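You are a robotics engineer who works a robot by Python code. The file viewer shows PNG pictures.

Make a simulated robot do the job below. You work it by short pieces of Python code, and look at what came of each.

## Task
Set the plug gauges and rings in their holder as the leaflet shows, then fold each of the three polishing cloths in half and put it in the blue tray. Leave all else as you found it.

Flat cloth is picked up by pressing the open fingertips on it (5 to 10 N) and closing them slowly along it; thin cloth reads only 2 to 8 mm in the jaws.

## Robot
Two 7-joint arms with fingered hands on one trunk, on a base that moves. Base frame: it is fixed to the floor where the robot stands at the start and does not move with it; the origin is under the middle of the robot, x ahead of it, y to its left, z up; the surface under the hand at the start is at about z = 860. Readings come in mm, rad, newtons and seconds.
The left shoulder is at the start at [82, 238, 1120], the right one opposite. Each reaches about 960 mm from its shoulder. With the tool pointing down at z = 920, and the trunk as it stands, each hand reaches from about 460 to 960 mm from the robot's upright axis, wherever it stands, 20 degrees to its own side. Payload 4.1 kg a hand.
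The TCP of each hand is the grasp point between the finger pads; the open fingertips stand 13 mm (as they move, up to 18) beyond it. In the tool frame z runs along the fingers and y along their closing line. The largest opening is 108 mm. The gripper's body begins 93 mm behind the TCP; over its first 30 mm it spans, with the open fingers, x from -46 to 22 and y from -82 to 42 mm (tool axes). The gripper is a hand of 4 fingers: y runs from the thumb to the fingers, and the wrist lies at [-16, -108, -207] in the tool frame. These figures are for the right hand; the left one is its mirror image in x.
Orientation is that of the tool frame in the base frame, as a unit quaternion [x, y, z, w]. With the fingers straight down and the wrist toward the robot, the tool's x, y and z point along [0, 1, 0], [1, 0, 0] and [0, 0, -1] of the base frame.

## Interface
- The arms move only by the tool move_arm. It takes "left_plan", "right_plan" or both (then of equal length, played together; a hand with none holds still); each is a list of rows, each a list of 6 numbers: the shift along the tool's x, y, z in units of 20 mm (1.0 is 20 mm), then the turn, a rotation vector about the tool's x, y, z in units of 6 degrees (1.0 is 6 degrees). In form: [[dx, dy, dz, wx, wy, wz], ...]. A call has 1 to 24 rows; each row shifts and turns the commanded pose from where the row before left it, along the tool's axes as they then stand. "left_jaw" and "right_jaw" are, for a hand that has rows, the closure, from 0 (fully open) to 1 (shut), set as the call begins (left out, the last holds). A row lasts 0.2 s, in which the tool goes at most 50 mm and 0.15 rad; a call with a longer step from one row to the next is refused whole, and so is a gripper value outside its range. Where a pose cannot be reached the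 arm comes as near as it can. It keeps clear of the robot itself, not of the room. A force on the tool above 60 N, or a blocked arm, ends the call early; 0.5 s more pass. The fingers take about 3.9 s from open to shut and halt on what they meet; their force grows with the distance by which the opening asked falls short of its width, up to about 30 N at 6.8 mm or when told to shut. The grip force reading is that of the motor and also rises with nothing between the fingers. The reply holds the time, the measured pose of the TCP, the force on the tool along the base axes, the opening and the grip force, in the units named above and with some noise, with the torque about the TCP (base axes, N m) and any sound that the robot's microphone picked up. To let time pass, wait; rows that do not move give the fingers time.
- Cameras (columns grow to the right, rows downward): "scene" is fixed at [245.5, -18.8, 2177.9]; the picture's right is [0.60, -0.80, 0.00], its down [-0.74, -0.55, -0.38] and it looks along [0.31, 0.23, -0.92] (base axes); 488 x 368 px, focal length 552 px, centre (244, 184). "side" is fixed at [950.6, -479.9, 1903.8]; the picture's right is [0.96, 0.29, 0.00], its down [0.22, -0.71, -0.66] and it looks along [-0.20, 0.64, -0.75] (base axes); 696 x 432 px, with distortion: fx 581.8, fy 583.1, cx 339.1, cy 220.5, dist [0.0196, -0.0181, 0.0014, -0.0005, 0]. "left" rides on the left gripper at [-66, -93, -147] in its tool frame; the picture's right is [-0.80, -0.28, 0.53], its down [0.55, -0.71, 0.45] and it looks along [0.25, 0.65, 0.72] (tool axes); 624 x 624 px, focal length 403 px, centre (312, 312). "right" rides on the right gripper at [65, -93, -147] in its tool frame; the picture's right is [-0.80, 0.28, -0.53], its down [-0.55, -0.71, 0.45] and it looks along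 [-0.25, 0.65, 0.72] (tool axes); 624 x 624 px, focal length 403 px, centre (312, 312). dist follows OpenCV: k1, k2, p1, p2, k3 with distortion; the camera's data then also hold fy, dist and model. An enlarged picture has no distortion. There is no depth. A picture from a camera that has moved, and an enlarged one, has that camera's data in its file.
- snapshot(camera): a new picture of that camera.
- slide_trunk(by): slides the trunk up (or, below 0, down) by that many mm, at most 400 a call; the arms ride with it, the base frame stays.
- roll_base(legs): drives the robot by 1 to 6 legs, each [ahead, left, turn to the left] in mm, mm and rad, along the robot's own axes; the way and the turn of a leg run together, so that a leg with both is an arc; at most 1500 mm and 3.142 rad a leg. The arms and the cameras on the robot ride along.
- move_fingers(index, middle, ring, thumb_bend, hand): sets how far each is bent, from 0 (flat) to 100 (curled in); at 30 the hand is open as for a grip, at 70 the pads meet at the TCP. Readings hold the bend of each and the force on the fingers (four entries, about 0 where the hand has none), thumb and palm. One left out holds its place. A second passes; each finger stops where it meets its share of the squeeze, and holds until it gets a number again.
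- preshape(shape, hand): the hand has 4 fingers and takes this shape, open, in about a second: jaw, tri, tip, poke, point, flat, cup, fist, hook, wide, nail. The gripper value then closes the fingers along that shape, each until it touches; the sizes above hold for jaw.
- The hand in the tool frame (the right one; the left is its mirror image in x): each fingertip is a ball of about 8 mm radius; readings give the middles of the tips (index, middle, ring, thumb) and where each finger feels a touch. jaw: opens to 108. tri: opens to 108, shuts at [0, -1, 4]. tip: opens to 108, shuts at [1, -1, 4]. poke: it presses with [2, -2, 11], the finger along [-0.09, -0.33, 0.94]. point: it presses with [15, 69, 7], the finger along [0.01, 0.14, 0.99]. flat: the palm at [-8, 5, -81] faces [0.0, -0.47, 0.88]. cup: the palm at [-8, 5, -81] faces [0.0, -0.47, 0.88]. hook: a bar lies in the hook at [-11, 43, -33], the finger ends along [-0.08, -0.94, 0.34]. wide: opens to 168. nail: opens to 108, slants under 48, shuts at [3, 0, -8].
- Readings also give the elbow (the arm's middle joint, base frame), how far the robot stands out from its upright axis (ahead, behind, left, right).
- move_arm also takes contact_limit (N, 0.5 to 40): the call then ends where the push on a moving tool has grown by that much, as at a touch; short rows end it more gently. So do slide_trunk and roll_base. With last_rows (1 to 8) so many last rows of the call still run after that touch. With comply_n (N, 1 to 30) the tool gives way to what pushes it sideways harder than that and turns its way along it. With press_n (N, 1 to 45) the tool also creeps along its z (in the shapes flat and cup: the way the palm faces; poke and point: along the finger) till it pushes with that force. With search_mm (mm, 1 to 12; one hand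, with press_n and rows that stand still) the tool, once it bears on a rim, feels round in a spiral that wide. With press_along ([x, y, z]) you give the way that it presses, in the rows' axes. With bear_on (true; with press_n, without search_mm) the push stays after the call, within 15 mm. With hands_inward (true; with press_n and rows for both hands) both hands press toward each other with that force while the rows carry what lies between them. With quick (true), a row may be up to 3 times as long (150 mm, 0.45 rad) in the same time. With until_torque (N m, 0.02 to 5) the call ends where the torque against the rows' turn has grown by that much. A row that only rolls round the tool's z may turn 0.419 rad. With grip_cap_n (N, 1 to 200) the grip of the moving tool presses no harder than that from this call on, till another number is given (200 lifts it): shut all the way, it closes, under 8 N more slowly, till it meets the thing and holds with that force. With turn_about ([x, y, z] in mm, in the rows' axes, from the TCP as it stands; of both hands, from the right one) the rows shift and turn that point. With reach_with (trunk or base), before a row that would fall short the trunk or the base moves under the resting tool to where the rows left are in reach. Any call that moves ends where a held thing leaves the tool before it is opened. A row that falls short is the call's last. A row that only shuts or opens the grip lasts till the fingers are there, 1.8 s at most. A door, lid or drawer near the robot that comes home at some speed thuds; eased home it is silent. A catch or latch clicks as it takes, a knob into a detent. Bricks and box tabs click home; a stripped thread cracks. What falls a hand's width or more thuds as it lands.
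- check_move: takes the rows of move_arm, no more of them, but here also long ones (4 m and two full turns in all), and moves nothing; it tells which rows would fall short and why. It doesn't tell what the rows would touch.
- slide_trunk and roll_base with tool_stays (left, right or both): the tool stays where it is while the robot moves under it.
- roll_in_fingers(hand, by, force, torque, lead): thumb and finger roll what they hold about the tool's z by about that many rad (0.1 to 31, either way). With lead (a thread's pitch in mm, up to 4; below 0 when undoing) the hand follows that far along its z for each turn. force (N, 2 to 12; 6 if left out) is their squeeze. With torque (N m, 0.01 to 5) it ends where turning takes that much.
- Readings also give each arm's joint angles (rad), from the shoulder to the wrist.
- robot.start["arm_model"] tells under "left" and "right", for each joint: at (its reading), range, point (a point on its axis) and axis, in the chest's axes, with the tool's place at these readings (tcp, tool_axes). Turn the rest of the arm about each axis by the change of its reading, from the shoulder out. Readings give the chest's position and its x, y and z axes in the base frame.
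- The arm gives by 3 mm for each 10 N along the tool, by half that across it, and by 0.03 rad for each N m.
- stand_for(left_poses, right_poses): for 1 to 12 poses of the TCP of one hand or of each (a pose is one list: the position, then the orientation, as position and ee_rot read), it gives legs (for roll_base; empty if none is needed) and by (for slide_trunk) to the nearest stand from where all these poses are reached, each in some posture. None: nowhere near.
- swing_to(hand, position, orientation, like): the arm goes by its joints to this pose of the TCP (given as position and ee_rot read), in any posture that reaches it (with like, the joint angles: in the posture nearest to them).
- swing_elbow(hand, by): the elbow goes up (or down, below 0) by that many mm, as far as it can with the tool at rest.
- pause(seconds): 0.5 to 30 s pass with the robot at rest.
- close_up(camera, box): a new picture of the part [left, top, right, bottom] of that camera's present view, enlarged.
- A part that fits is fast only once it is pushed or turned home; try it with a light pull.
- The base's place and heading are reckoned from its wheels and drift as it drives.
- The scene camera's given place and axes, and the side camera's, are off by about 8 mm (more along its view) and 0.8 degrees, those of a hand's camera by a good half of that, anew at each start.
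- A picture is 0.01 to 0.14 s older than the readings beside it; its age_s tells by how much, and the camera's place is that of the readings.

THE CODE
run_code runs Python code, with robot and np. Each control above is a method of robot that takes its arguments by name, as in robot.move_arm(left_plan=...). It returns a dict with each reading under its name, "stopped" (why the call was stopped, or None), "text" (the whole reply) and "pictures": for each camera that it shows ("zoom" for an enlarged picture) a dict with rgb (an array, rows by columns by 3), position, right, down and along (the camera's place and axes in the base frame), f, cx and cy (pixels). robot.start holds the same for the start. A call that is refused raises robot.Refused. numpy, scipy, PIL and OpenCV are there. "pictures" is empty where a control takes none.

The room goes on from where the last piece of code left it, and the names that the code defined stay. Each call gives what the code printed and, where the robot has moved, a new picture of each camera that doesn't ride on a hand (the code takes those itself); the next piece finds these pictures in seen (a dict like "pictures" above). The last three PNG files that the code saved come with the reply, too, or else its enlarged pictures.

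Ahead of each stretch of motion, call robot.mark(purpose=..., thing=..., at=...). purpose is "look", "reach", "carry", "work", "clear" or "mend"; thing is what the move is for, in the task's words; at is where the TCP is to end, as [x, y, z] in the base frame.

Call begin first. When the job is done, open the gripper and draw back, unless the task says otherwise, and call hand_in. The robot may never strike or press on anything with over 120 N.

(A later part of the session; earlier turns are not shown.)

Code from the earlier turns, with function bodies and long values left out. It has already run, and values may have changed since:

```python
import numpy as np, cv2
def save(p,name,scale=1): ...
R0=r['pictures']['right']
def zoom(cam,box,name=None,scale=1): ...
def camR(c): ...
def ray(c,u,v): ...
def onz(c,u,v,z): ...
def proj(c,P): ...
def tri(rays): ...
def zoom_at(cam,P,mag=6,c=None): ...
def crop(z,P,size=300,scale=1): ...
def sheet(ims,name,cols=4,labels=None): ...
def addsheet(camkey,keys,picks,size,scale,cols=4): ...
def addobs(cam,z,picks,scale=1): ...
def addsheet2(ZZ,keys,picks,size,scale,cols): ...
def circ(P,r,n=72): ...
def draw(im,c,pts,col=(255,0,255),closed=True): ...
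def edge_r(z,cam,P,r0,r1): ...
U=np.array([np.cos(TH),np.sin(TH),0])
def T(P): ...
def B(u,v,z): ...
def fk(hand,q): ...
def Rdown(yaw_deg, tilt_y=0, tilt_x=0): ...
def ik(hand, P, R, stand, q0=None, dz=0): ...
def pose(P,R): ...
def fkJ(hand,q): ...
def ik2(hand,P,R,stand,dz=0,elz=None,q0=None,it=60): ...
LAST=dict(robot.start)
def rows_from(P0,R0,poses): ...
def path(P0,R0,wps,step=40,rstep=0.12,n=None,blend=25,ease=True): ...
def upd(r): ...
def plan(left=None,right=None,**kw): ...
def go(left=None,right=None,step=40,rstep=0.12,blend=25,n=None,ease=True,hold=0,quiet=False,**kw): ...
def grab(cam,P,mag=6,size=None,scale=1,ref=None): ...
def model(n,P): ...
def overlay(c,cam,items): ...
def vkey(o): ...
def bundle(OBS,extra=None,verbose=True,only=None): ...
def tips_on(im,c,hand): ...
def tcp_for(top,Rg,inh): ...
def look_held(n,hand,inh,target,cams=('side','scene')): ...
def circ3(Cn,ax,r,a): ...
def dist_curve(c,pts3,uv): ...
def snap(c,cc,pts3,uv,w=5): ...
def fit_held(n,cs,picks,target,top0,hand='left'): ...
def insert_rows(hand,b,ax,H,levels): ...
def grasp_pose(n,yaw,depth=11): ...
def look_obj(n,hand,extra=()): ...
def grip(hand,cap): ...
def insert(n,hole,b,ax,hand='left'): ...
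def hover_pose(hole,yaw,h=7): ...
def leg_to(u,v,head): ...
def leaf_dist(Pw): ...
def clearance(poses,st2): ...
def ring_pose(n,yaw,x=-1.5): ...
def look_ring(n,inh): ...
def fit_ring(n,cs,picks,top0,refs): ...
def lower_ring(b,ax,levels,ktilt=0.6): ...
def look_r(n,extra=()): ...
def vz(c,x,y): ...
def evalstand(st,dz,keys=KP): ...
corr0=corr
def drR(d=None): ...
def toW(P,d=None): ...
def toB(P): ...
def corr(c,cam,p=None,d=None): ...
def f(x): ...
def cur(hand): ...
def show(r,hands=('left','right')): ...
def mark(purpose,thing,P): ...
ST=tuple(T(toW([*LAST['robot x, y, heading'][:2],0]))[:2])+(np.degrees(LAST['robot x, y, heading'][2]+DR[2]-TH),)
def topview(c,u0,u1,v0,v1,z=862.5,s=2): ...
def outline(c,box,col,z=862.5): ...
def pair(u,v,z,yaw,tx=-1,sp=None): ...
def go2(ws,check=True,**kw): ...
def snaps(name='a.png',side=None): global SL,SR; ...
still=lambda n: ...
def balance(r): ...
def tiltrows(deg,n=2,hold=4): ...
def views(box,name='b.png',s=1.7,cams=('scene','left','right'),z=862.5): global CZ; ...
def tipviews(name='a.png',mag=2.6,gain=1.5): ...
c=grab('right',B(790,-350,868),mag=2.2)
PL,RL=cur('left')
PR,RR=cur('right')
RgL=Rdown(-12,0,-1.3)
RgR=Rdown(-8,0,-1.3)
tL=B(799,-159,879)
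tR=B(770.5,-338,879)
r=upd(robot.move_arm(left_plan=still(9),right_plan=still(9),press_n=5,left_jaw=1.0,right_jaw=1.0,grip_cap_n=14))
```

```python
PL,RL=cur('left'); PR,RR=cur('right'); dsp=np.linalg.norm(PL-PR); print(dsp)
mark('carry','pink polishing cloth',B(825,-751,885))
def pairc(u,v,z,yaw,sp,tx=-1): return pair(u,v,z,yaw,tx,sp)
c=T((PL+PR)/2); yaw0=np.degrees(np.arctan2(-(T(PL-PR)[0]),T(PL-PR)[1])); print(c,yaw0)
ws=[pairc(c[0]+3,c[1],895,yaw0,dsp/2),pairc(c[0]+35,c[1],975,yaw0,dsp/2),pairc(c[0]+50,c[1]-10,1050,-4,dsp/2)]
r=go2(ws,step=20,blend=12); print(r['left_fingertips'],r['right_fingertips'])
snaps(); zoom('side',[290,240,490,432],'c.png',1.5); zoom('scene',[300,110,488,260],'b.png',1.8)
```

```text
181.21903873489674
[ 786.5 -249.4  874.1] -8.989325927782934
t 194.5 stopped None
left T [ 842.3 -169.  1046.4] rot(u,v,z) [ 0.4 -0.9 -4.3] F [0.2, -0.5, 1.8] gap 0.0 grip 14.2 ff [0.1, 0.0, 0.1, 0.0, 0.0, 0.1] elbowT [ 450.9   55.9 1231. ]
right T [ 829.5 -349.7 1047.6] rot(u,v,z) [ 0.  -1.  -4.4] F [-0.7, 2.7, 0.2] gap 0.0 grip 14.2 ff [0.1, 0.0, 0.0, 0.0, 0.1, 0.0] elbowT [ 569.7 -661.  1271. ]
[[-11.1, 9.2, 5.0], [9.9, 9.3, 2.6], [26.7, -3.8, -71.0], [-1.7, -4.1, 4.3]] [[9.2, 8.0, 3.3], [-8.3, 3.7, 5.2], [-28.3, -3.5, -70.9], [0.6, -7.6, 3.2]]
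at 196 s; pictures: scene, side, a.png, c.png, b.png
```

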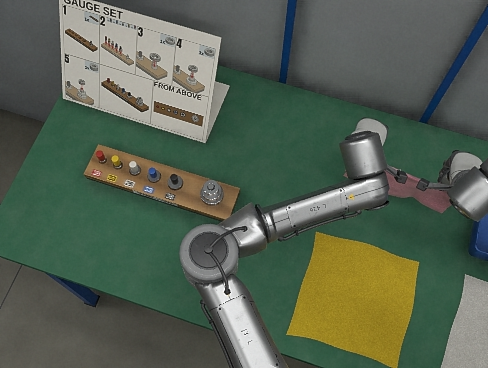

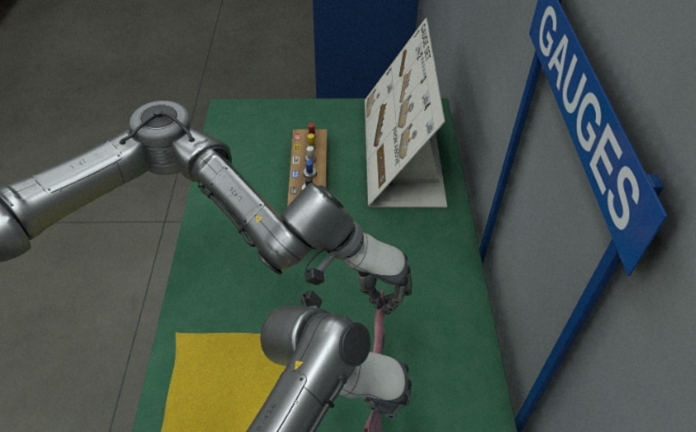

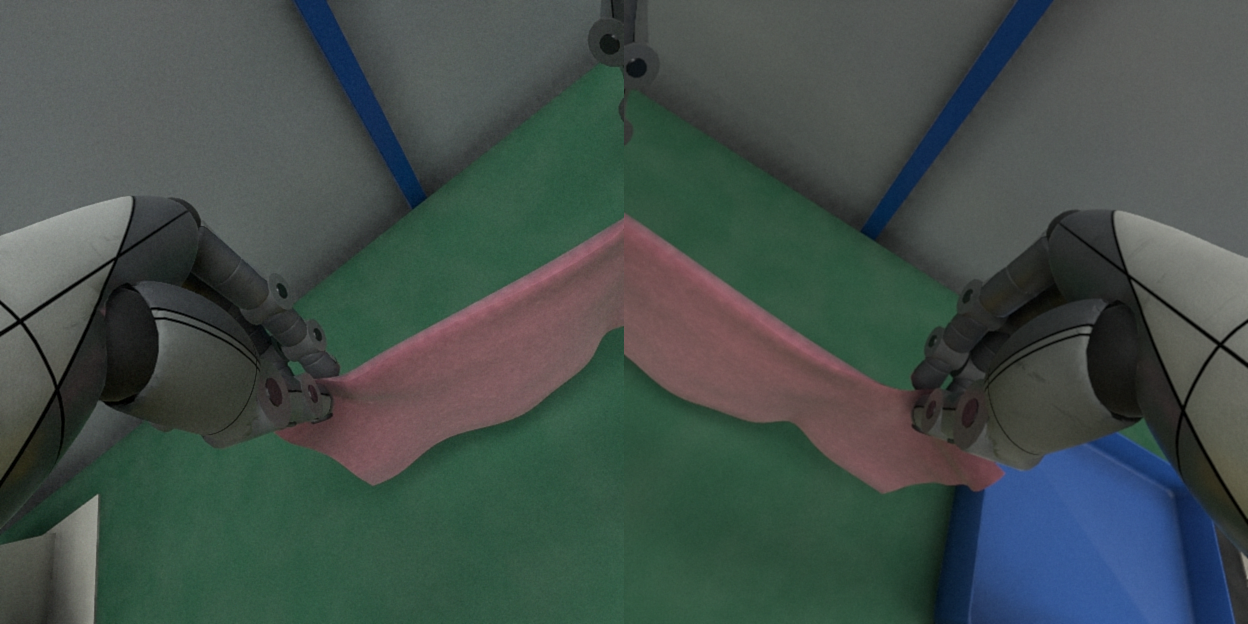

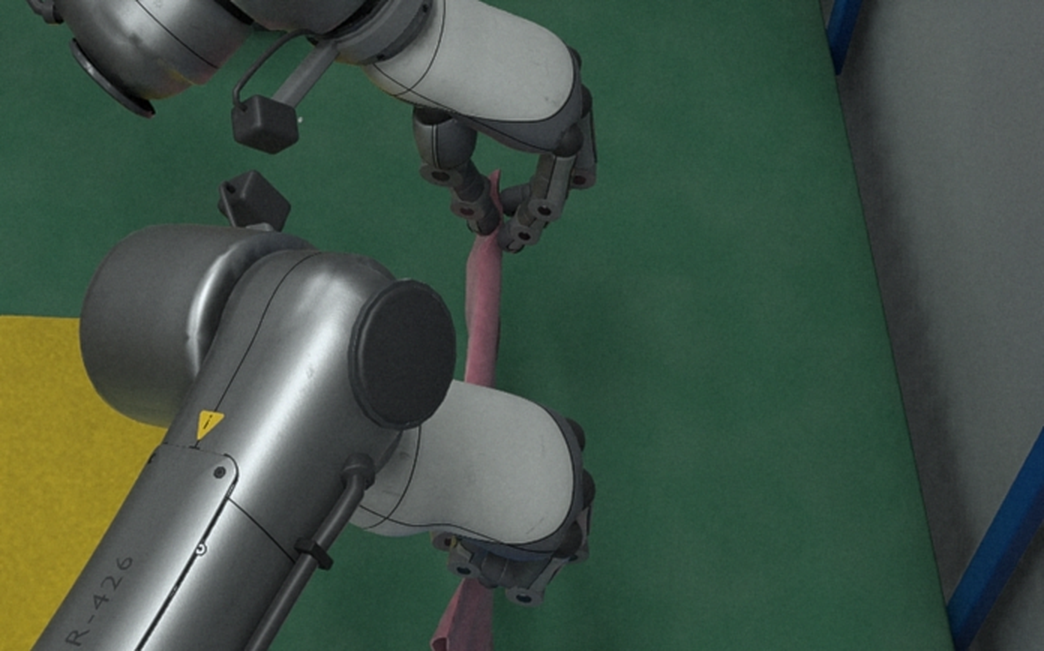

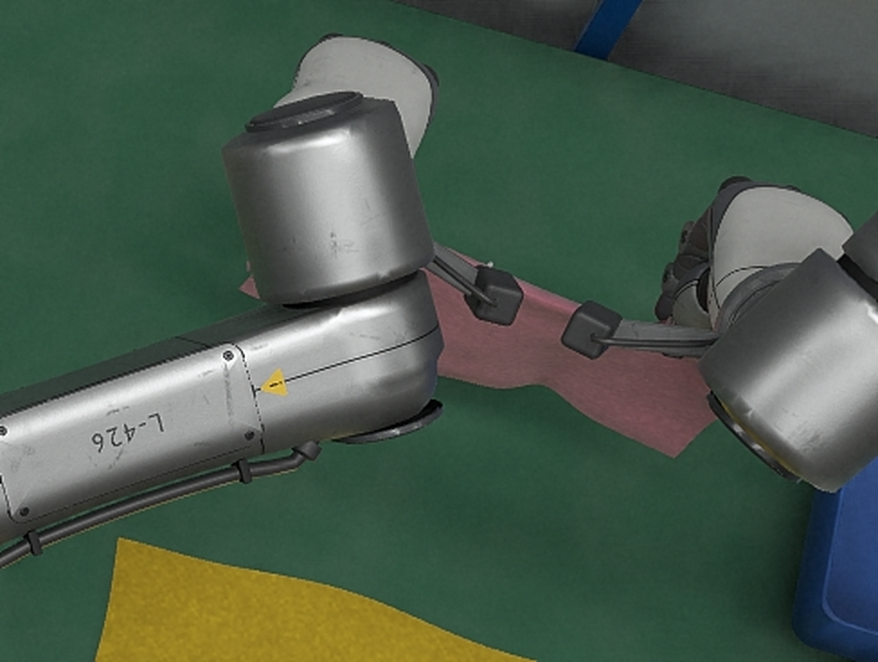

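```python
zq=zoom('side',[345,285,415,355]); zq2=zoom('side',[340,375,420,432])
br=lambda c,g=1.5: np.clip(np.asarray(c['rgb']).astype(float)*g,0,255).astype(np.uint8)
sheet([br(zq),br(zq2)],'a.png',2)
zl=zoom('left',[260,240,624,604]); zr=zoom('right',[0,200,400,600]); sheet([br(zl),br(zr)],'b.png',2)
zs=zoom('scene',[300,110,488,260])
P,e=tri([ray(corr(SR,'right'),884-624,493),ray(corr(zs,'scene'),674/1.8,457/1.8)]); print('right corner',T(P),e)
P,e=tri([ray(corr(SR,'right'),792-624,421),ray(corr(zs,'scene'),540/1.8,385/1.8),ray(corr(SL,'left'),606,329)]); print('notch',T(P),e)
for z in(915,925,935): print('left corner if z',z,T(onz(corr(SL,'left'),373,485,z)))
```

```text
right corner [ 817.8 -389.6  921.6] [np.float64(1.0998549369223138), np.float64(1.0998549369223964)]
notch [ 841.4 -313.6  911.9] [np.float64(0.2971833586686974), np.float64(2.0390850758283086), np.float64(2.305744314707426)]
left corner if z 915 [ 837.8 -134.9  915. ]
left corner if z 925 [ 834.3 -138.4  925. ]
left corner if z 935 [ 830.8 -141.9  935. ]
at 196 s; pictures: a.png, b.png
```

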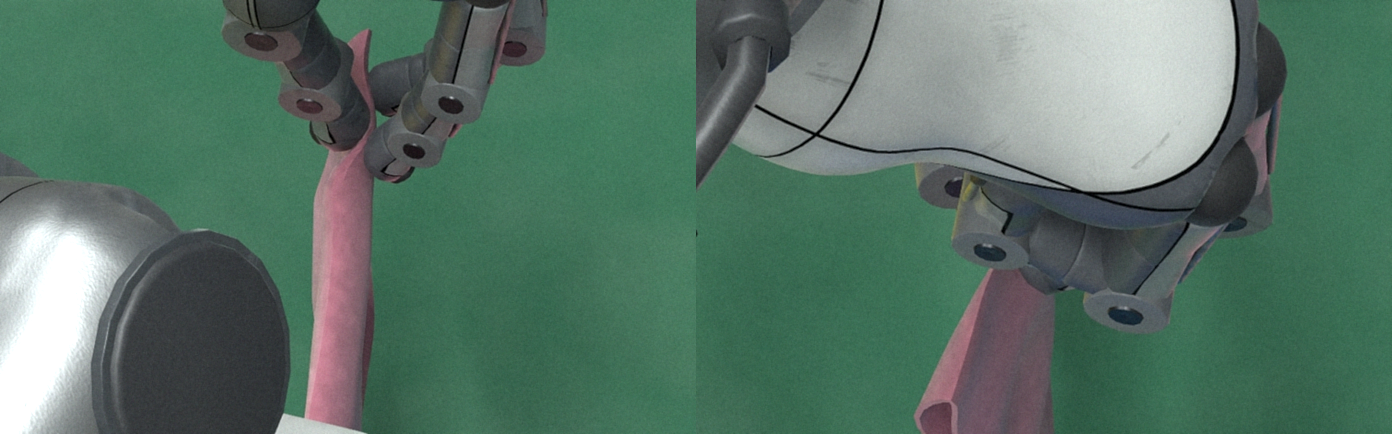

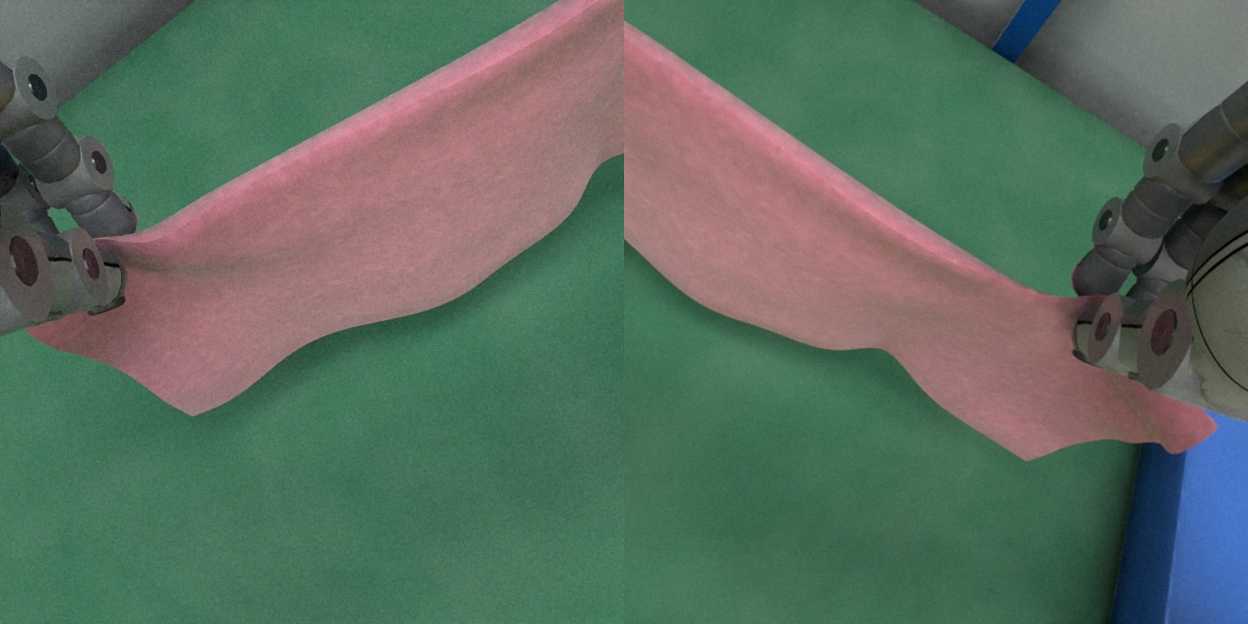

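```python
sp=dsp/2; VC=-658
wa=[pairc(860,-360,1072,-2,sp,-3),pairc(940,VC+25,1068,0,sp,-10),pairc(958,VC,1040,0,sp,-12)]
wb=[pairc(958,VC,1003,0,sp,-12),pairc(940,VC,988,0,sp,-11),pairc(890,VC,946,0,sp,-7),pairc(842,VC,900,0,sp,-3),pairc(828,VC,888,0,sp,-2)]
ck=robot.check_move(**{h+'_plan':rows_from(*cur(h),[x[i] for x in wa+wb]) for i,h in enumerate(('left','right'))})['text']; print(ck)
assert ck.startswith('every row')
r=go2(wa,step=36,blend=25); print(r['left_joint angles'],r['right_joint angles'],r['stands out'])
snaps(); views((720,1060,-880,-440),s=1.4,cams=('left','right'),z=864)
```

```text
every row is in reach
left fingertips at the last pose, as now bent (base frame): [[966.0, -299.0, 885.0], [959.0, -279.0, 887.0], [939.0, -267.0, 960.0], [951.0, -294.0, 885.0]]
right fingertips at the last pose, as now bent (base frame): [[1012.0, -452.0, 885.0], [1014.0, -471.0, 883.0], [1010.0, -492.0, 958.0], [1000.0, -464.0, 884.0]]
t 200.2 stopped None
left T [ 959.4 -566.9 1041.1] rot(u,v,z) [ -0.2 -11.9   0. ] F [0.5, -2.7, -0.1] gap 0.0 grip 14.5 ff [0.0, 0.1, 0.0, 0.0, 0.0, 0.0] elbowT [ 559.2 -308.9 1210. ]
right T [ 959.5 -747.7 1038.8] rot(u,v,z) [  0.2 -11.7  -0.1] F [0.3, 1.0, -1.2] gap 0.0 grip 13.9 ff [0.1, 0.0, 0.1, 0.0, 0.0, 0.0] elbowT [ 504.8 -905.8 1240. ]
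[1.529, 0.136, -1.325, 0.853, 0.73, -1.082, 1.25] [1.33, 0.939, -1.154, 1.035, -1.969, 0.81, -2.634] [910.0, 290.0, 310.0, 520.0]
at 200 s; pictures: scene, side, a.png, b.png
```

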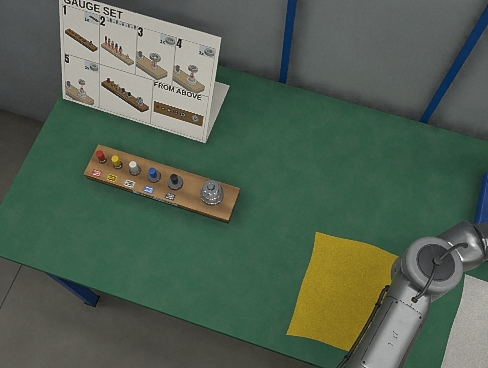

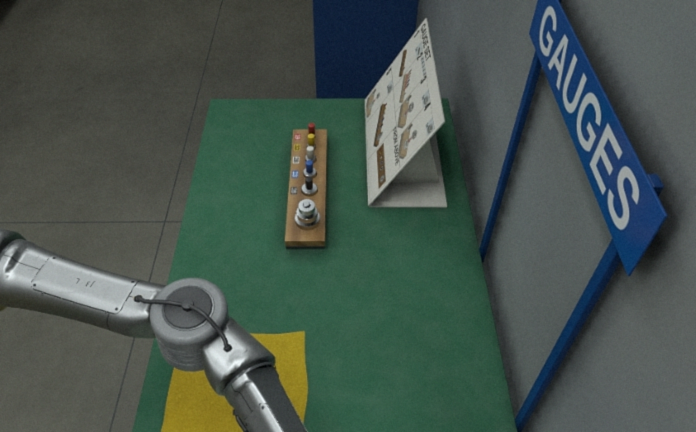

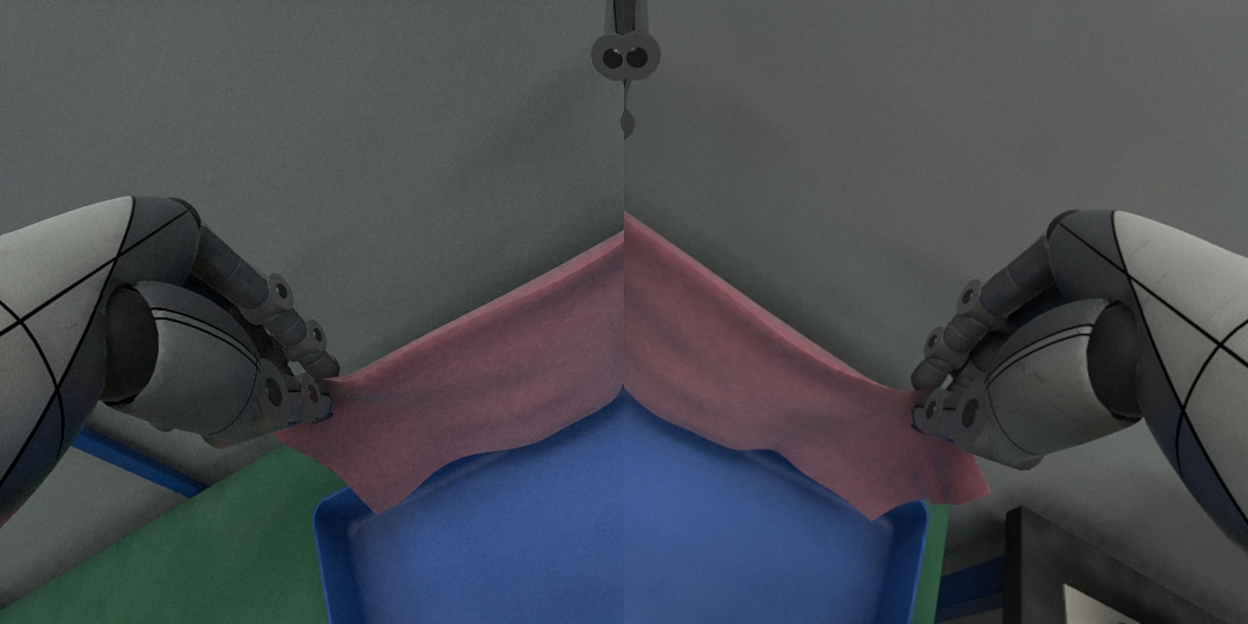

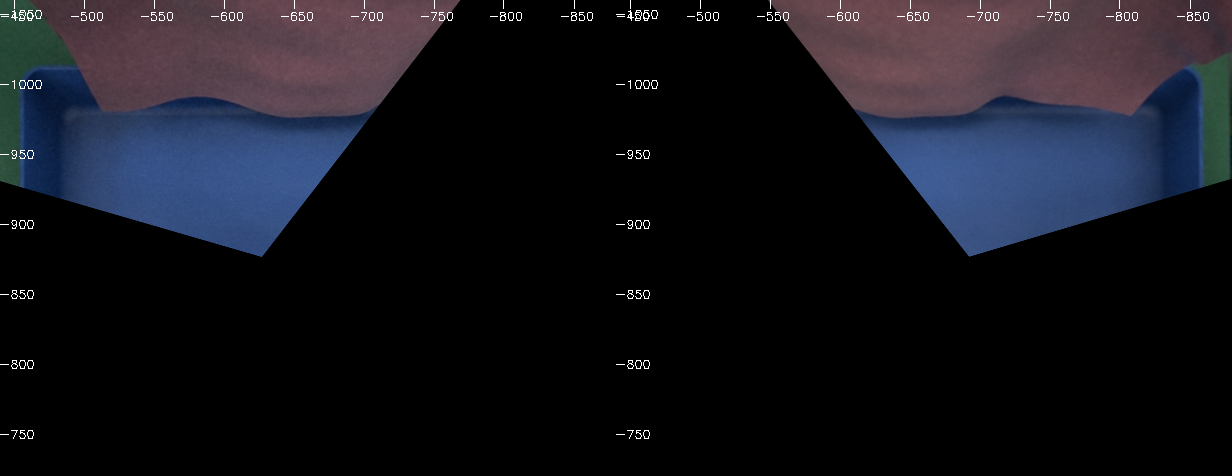

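```python
r=go2(wb,step=14,blend=10)
snaps(); views((720,1060,-880,-440),s=1.4,cams=('left','right'),z=866)
```

```text
t 205.5 stopped None
left T [ 826.9 -567.6  888.1] rot(u,v,z) [ 0.1 -1.9  0.2] F [0.4, -1.3, 1.8] gap 0.0 grip 14.1 ff [0.0, 0.0, 0.0, 0.0, 0.1, 0.0] elbowT [ 549.8 -248.3 1120. ]
right T [ 827.4 -749.5  887.6] rot(u,v,z) [ 0.  -2.   0.2] F [0.6, 0.3, 1.3] gap 0.0 grip 14.3 ff [0.0, 0.0, 0.0, 0.0, 0.0, 0.1] elbowT [ 456.2 -960.8 1190. ]
at 206 s; pictures: scene, side, a.png, b.png
```

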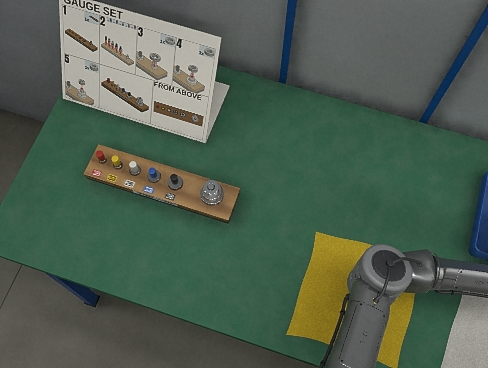

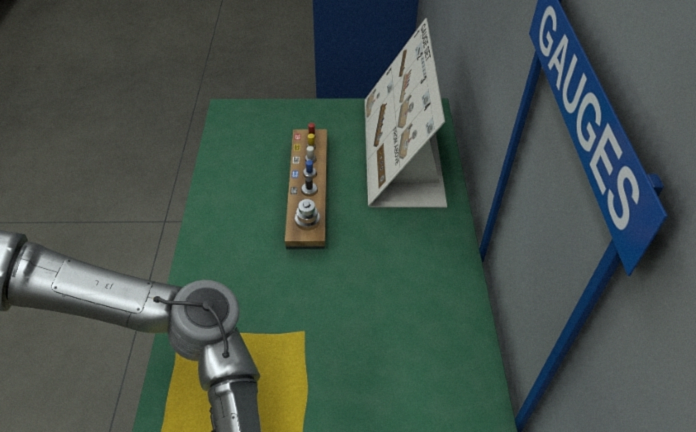

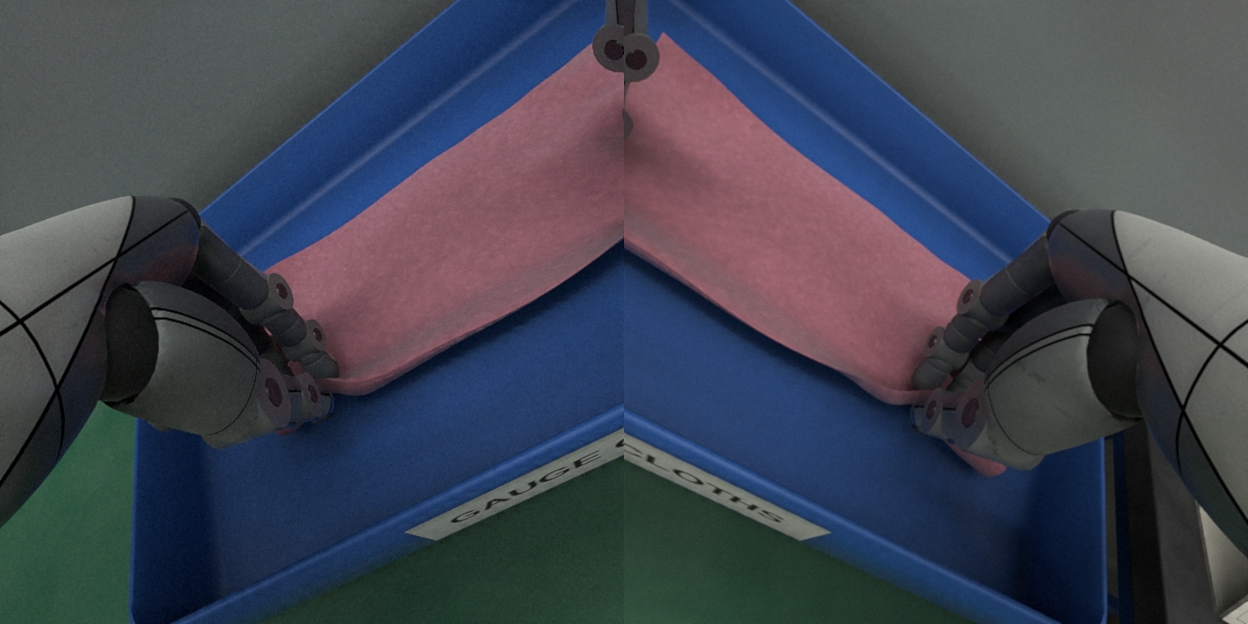

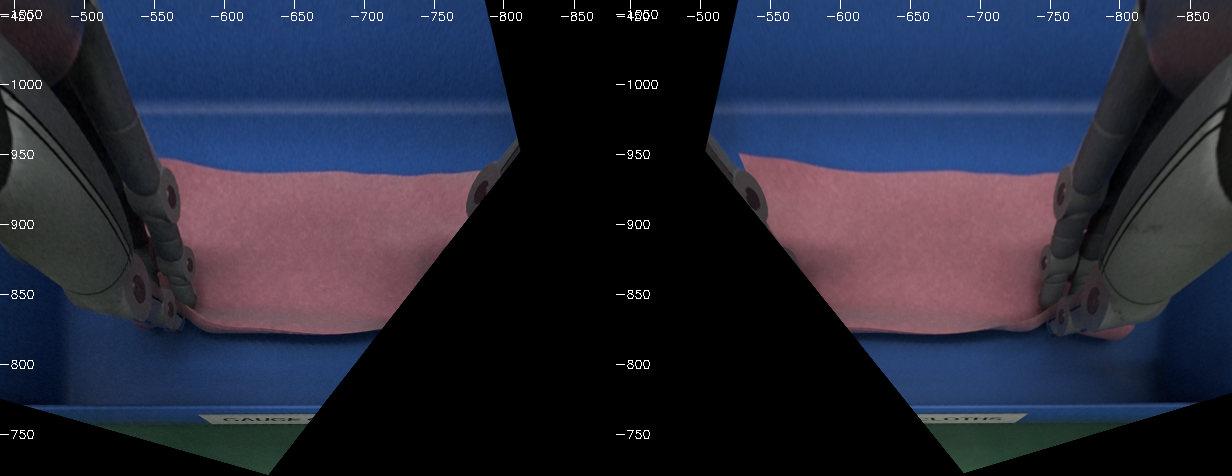

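```python
mark('clear','pink polishing cloth',B(790,-740,990))
rows=[[0,-1.6/20,0,0,0,0] for _ in range(5)]
r=upd(robot.move_arm(left_plan=rows,right_plan=rows,left_jaw=0.78,right_jaw=0.78)); show(r)
r=go2([pairc(820,VC,935,0,sp,-1),pairc(790,VC+15,1000,0,sp+4,-1)],step=28,blend=15,left_jaw=0.7,right_jaw=0.7)
snaps(); views((720,1060,-880,-440),s=1.4,cams=('left','right'),z=866)
```

```text
t 207.0 stopped None
left T [ 819.5 -568.3  887.9] rot(u,v,z) [ 0.1 -1.9  0.2] F [0.7, -0.1, 0.1] gap 22.8 grip 0.2 ff [0.1, 0.1, 0.1, 0.0, 0.1, 0.0] elbowT [ 548.8 -244.9 1118. ]
right T [ 819.3 -749.4  887.8] rot(u,v,z) [ 0.  -2.   0.2] F [1.1, 1.2, 0.5] gap 23.5 grip 0.1 ff [0.1, 0.0, 0.0, 0.1, 0.0, 0.0] elbowT [ 451.6 -965.7 1191. ]
t 208.7 stopped None
left T [ 790.  -547.9 1000.3] rot(u,v,z) [-0.1 -1.4  0.2] F [0.0, 0.6, -0.7] gap 29.9 grip 0.0 ff [0.0, 0.1, 0.0, 0.0, 0.1, 0.0] elbowT [ 563.8 -206.6 1175. ]
right T [ 790.  -738.2 1000.6] rot(u,v,z) [-0.2 -1.1  0.2] F [-0.7, 2.6, -2.7] gap 29.9 grip 0.0 ff [0.0, 0.0, 0.0, 0.1, 0.0, 0.0] elbowT [ 436.7 -983.  1251. ]
at 209 s; pictures: scene, side, a.png, b.png
```

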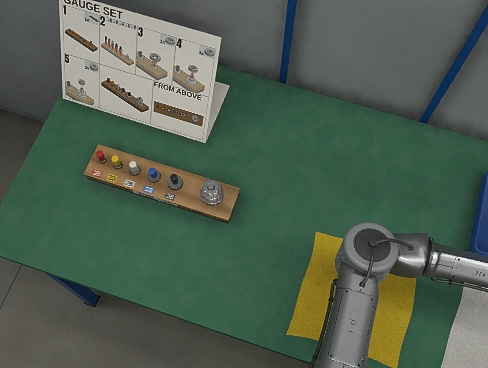

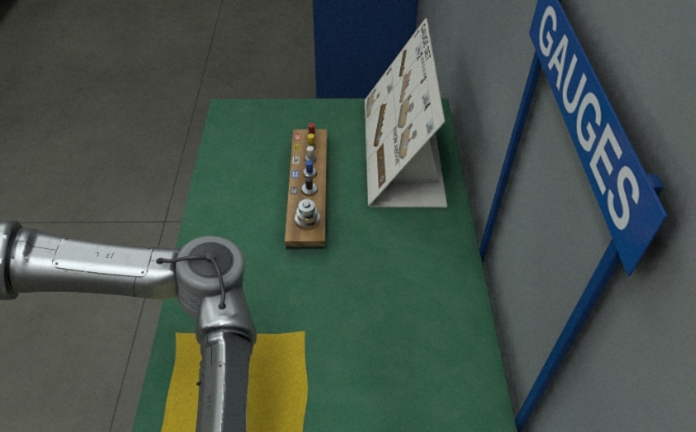

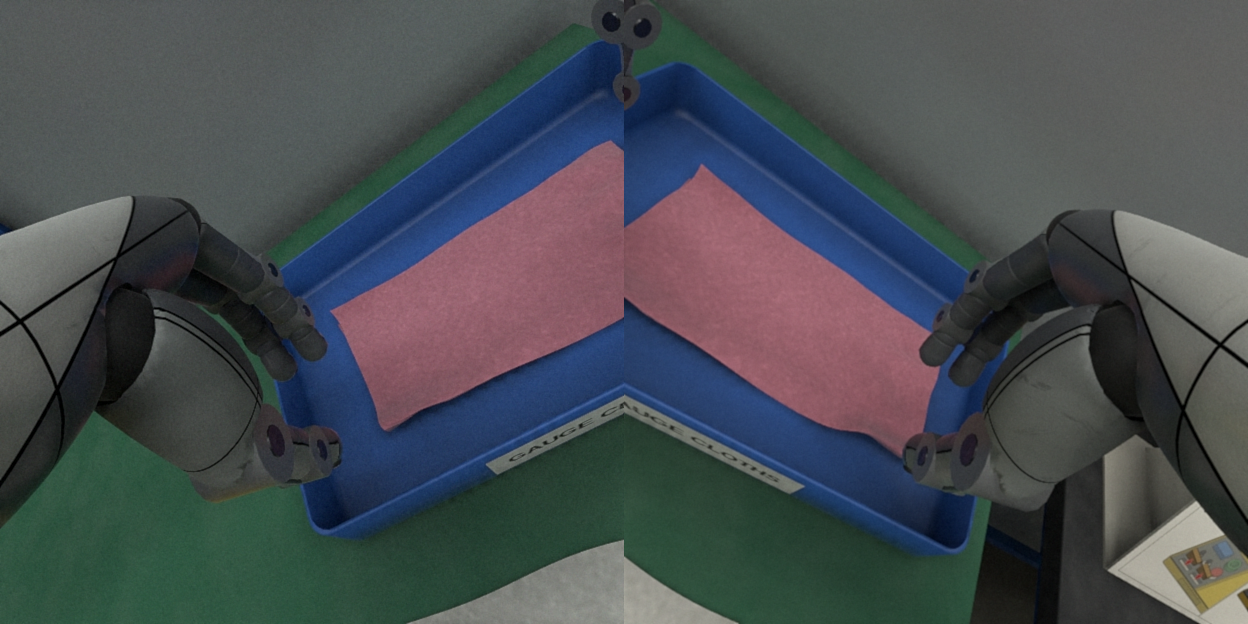

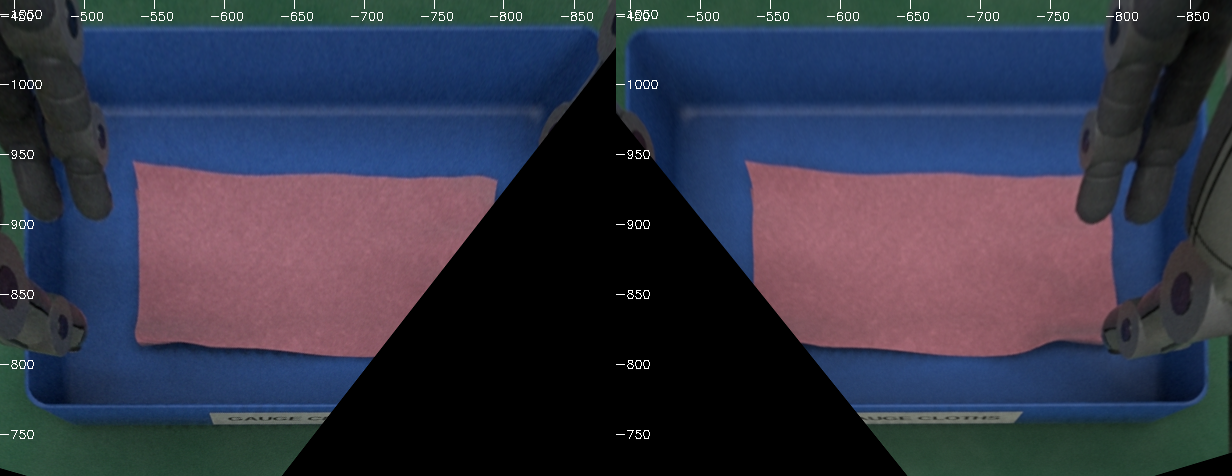

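```python
a=grab('left',B(925,-540,866),mag=5); b_=grab('left',B(925,-785,866),mag=6); c_=grab('right',B(925,-540,866),mag=6); d_=grab('right',B(860,-790,866),mag=3)
sheet([br(x,1.4) for x in(a,b_,c_,d_)],'a.png',2)
cR=corr(SR,'right')
print('neighbour leaflet foot',[T(onz(cR,x-624,y,800)) for x,y in[(1108,566),(1104,456),(1190,620)]])
```

```text
neighbour leaflet foot [array([  853. , -1099.5,   800. ]), array([  983.8, -1092.7,   800. ]), array([  846.1, -1245.1,   800. ])]
at 209 s; pictures: a.png
```

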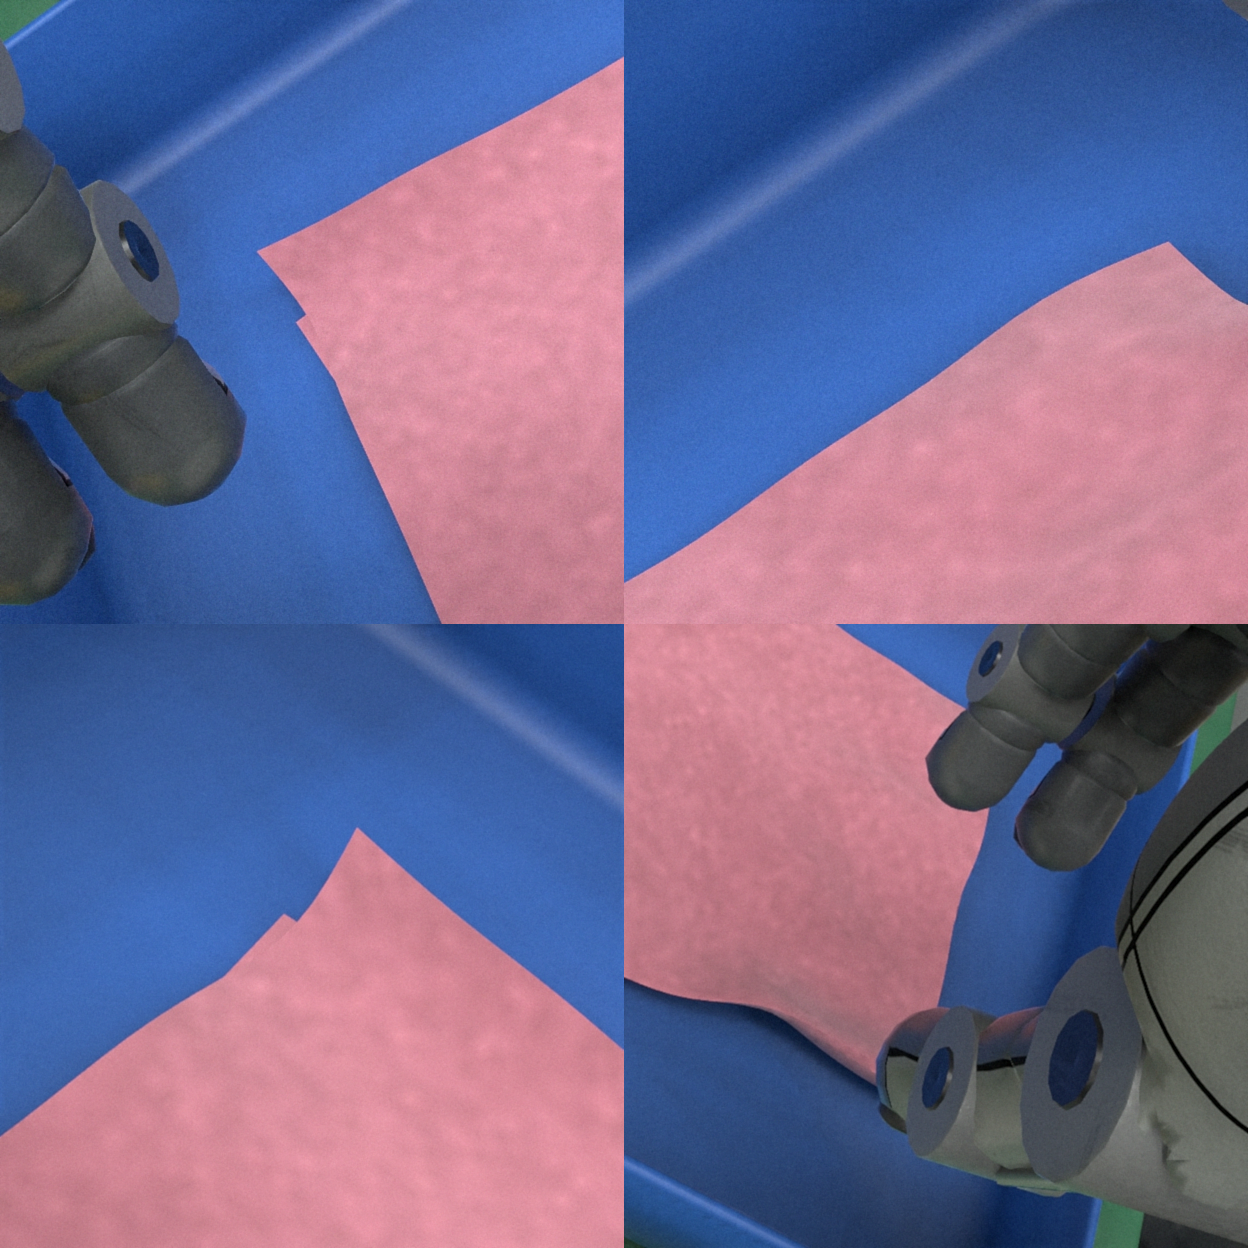

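```python
sheet([topview(corr0(R0,'right'),400,760,-790,-430,s=1.7),topview(corr(SL,'left'),400,760,-790,-430,s=1.7),topview(corr(SR,'right'),400,760,-790,-430,s=1.7)],'a.png',3)
yw=-3
seq=[pairc(690,-617,930,yw,96),pairc(680,-617,875,yw,96),pairc(740,-620,958,yw,96),pairc(680,-617,965,yw,96),pairc(615,-613,930,yw,96),pairc(588,-611,888,yw,96),pairc(620,-612,915,yw,96),pairc(685,-617,875,yw,96),pairc(660,-620,1060,yw,96),pairc(800,-658,1065,0,96)]
print(robot.check_move(**{h+'_plan':rows_from(*cur(h),[x[i] for x in seq]) for i,h in enumerate(('left','right'))})['text'])
seq=[pairc(690,-250,930,0,96),pairc(680,-250,875,0,96),pairc(800,-250,958,0,96),pairc(740,-250,965,0,96),pairc(648,-250,888,0,96),pairc(745,-250,875,0,96),pairc(720,-260,1060,0,96)]
print(robot.check_move(**{h+'_plan':rows_from(*cur(h),[x[i] for x in seq]) for i,h in enumerate(('left','right'))})['text'])
for u in(588,610):
    print([(round(e),round(float(mg),2),T(pts[3])) for h,s_ in(('left',1),('right',-1)) for q,e,pts,mg in[ik2(h,B(u,-611+s_*96,888),Rdown(-3),ST,110,q0=LAST[h+'_joint angles'])]])
```

```text
every row is in reach
left fingertips at the last pose, as now bent (base frame): [[950.0, -296.0, 1060.0], [943.0, -278.0, 1061.0], [908.0, -271.0, 1124.0], [900.0, -299.0, 1061.0]]
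right fingertips at the last pose, as now bent (base frame): [[1002.0, -460.0, 1060.0], [1008.0, -479.0, 1060.0], [981.0, -505.0, 1124.0], [958.0, -486.0, 1060.0]]
every row is in reach
left fingertips at the last pose, as now bent (base frame): [[756.0, 61.0, 1055.0], [750.0, 79.0, 1056.0], [714.0, 86.0, 1120.0], [706.0, 57.0, 1057.0]]
right fingertips at the last pose, as now bent (base frame): [[807.0, -104.0, 1056.0], [813.0, -123.0, 1056.0], [787.0, -149.0, 1119.0], [764.0, -130.0, 1055.0]]
[(0, 0.31, array([ 562.4, -171.6, 1175.4])), (0, 0.24, array([  393.4, -1021. ,  1205.5]))]
[(0, 0.37, array([ 560.2, -165. , 1169.3])), (0, 0.3, array([  402.8, -1015.2,  1210.6]))]
at 209 s; pictures: scene, side, a.png
```

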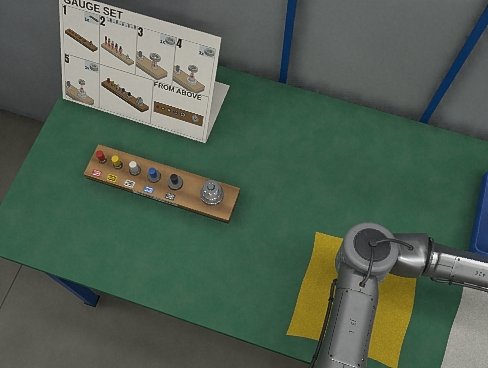

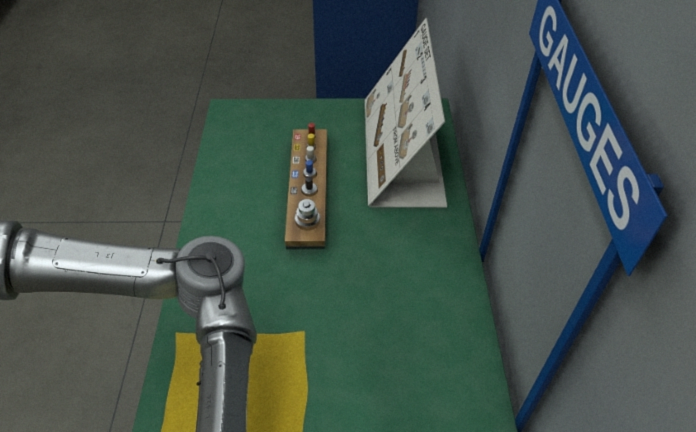

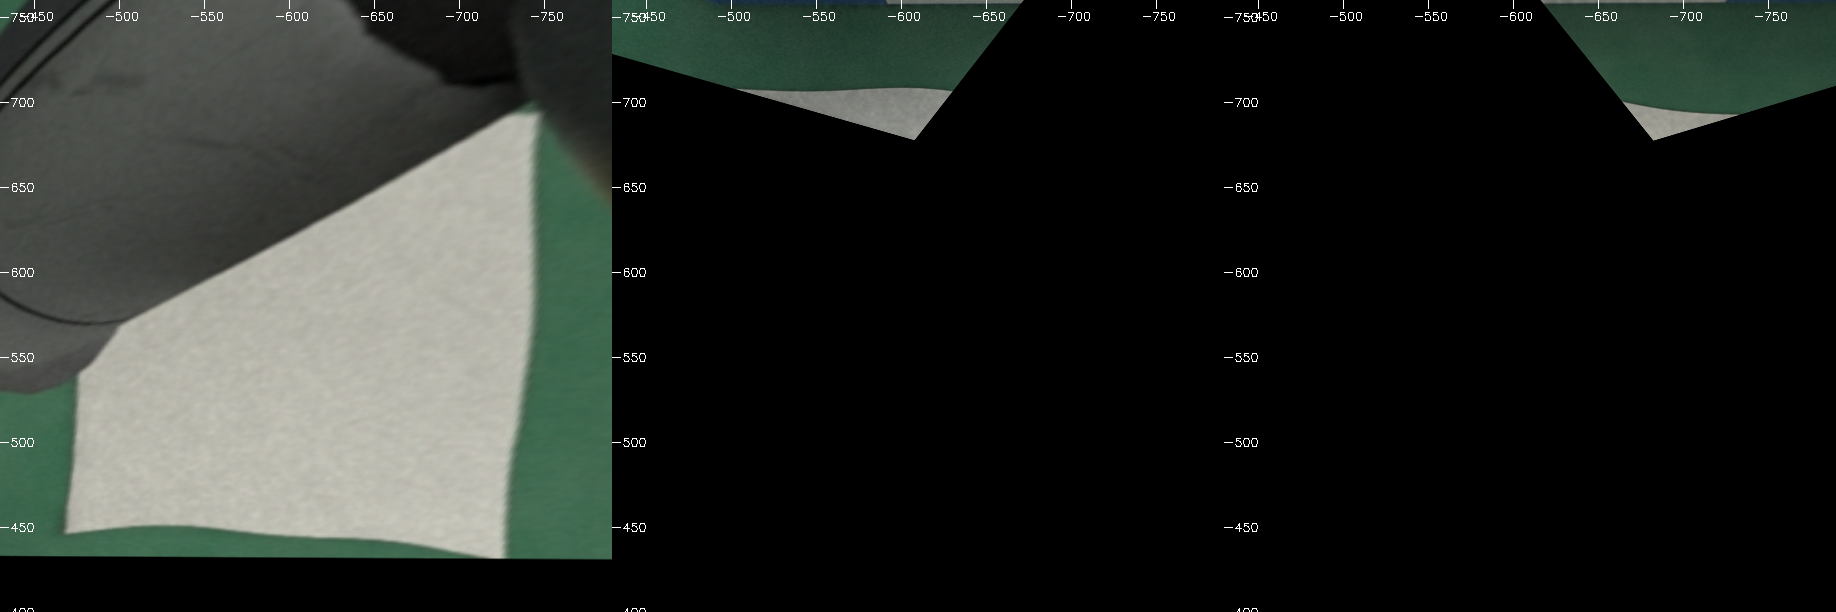

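```python
cz=corr(zoom('side',[300,290,520,432]),'side')
def tool_pt(c,x,y,P,R,xt):
    o,d=ray(c,x,y); o=R.T@(o-P); d=R.T@d; return o+d*(xt-o[0])/d[0]
P=B(894.5,-152.8,880.8); R=Rdown(-3.1,0,-1)
for nm,x,y,xt in[('index PIP pin',604,243,-18),('index PIP back',623,243,-18),('index DIP back',604,271,-17),('ring PIP back',652,197,19),('ring PIP pin',631,200,19),('thumb IP back',378,230,-8),('thumb MCP back',365,193,-12)]:
    print('gap45',nm,tool_pt(cz,x/1.5,y/1.5,P,R,xt))
P=B(895.8,-153,872.9)
for nm,x,y,xt in[('index PIP back',556,246,-18),('index DIP back',529,273,-17),('thumb IP back',439,252,-8),('thumb MCP back',409,214,-12)]:
    print('shut',nm,tool_pt(cz,x/1.5,y/1.5,P,R,xt))
```

```text
gap45 index PIP pin [-18.   42.8 -33.8]
gap45 index PIP back [-18.   50.6 -34.4]
gap45 index DIP back [-17.   45.1  -8.9]
gap45 ring PIP back [ 19.   67.2 -10.2]
gap45 ring PIP pin [19.  58.5 -7. ]
gap45 thumb IP back [ -8.  -50.7 -19.9]
gap45 thumb MCP back [-12.  -57.1 -56.1]
shut index PIP back [-18.   22.  -37.9]
shut index DIP back [-17.   12.7 -12.8]
shut thumb IP back [ -8.  -25.3 -11.7]
shut thumb MCP back [-12.  -39.6 -48.9]
at 209 s; pictures: 476_zoom.png
```

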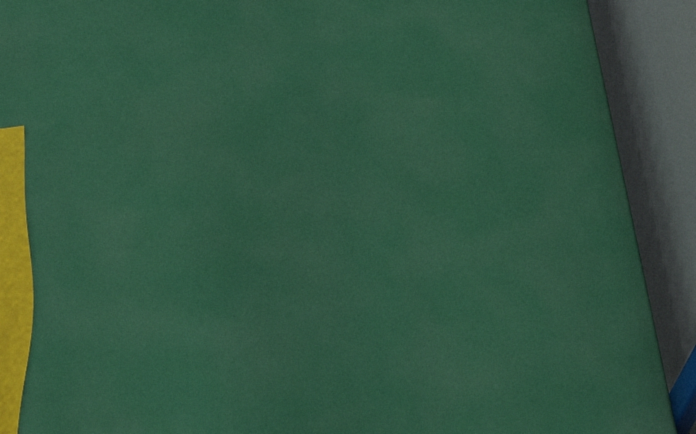

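```python
Rg=Rdown(-4,0,0); tL=B(695,-519,879); tR=B(681.5,-713,879)
mark('reach','white polishing cloth',tR)
r=go(left=[(tL+U*8+[0,0,75],Rg),(tL+[0,0,38],Rg),(tL+[0,0,22],Rg)],right=[(tR+U*8+[0,0,75],Rg),(tR+[0,0,38],Rg),(tR+[0,0,22],Rg)],step=32,blend=18,left_jaw=0.77,right_jaw=0.77)
snaps(); views((600,800,-790,-440),s=1.8,cams=('left','right'))
```

```text
t 210.7 stopped None
left T [ 693.8 -518.4  901.6] rot(u,v,z) [ 0.1  0.1 -3.8] F [-0.7, -0.1, 1.1] gap 24.4 grip 0.2 ff [0.0, 0.0, 0.0, 0.0, 0.0, 0.0] elbowT [ 539.8 -156.2 1107. ]
right T [ 680.9 -711.9  900.3] rot(u,v,z) [-0.  -0.2 -4. ] F [-1.1, 2.3, 1.1] gap 25.5 grip 0.1 ff [0.1, 0.0, 0.0, 0.0, 0.1, 0.1] elbowT [ 415.2 -998.3 1210. ]
at 211 s; pictures: scene, side, a.png, b.png
```

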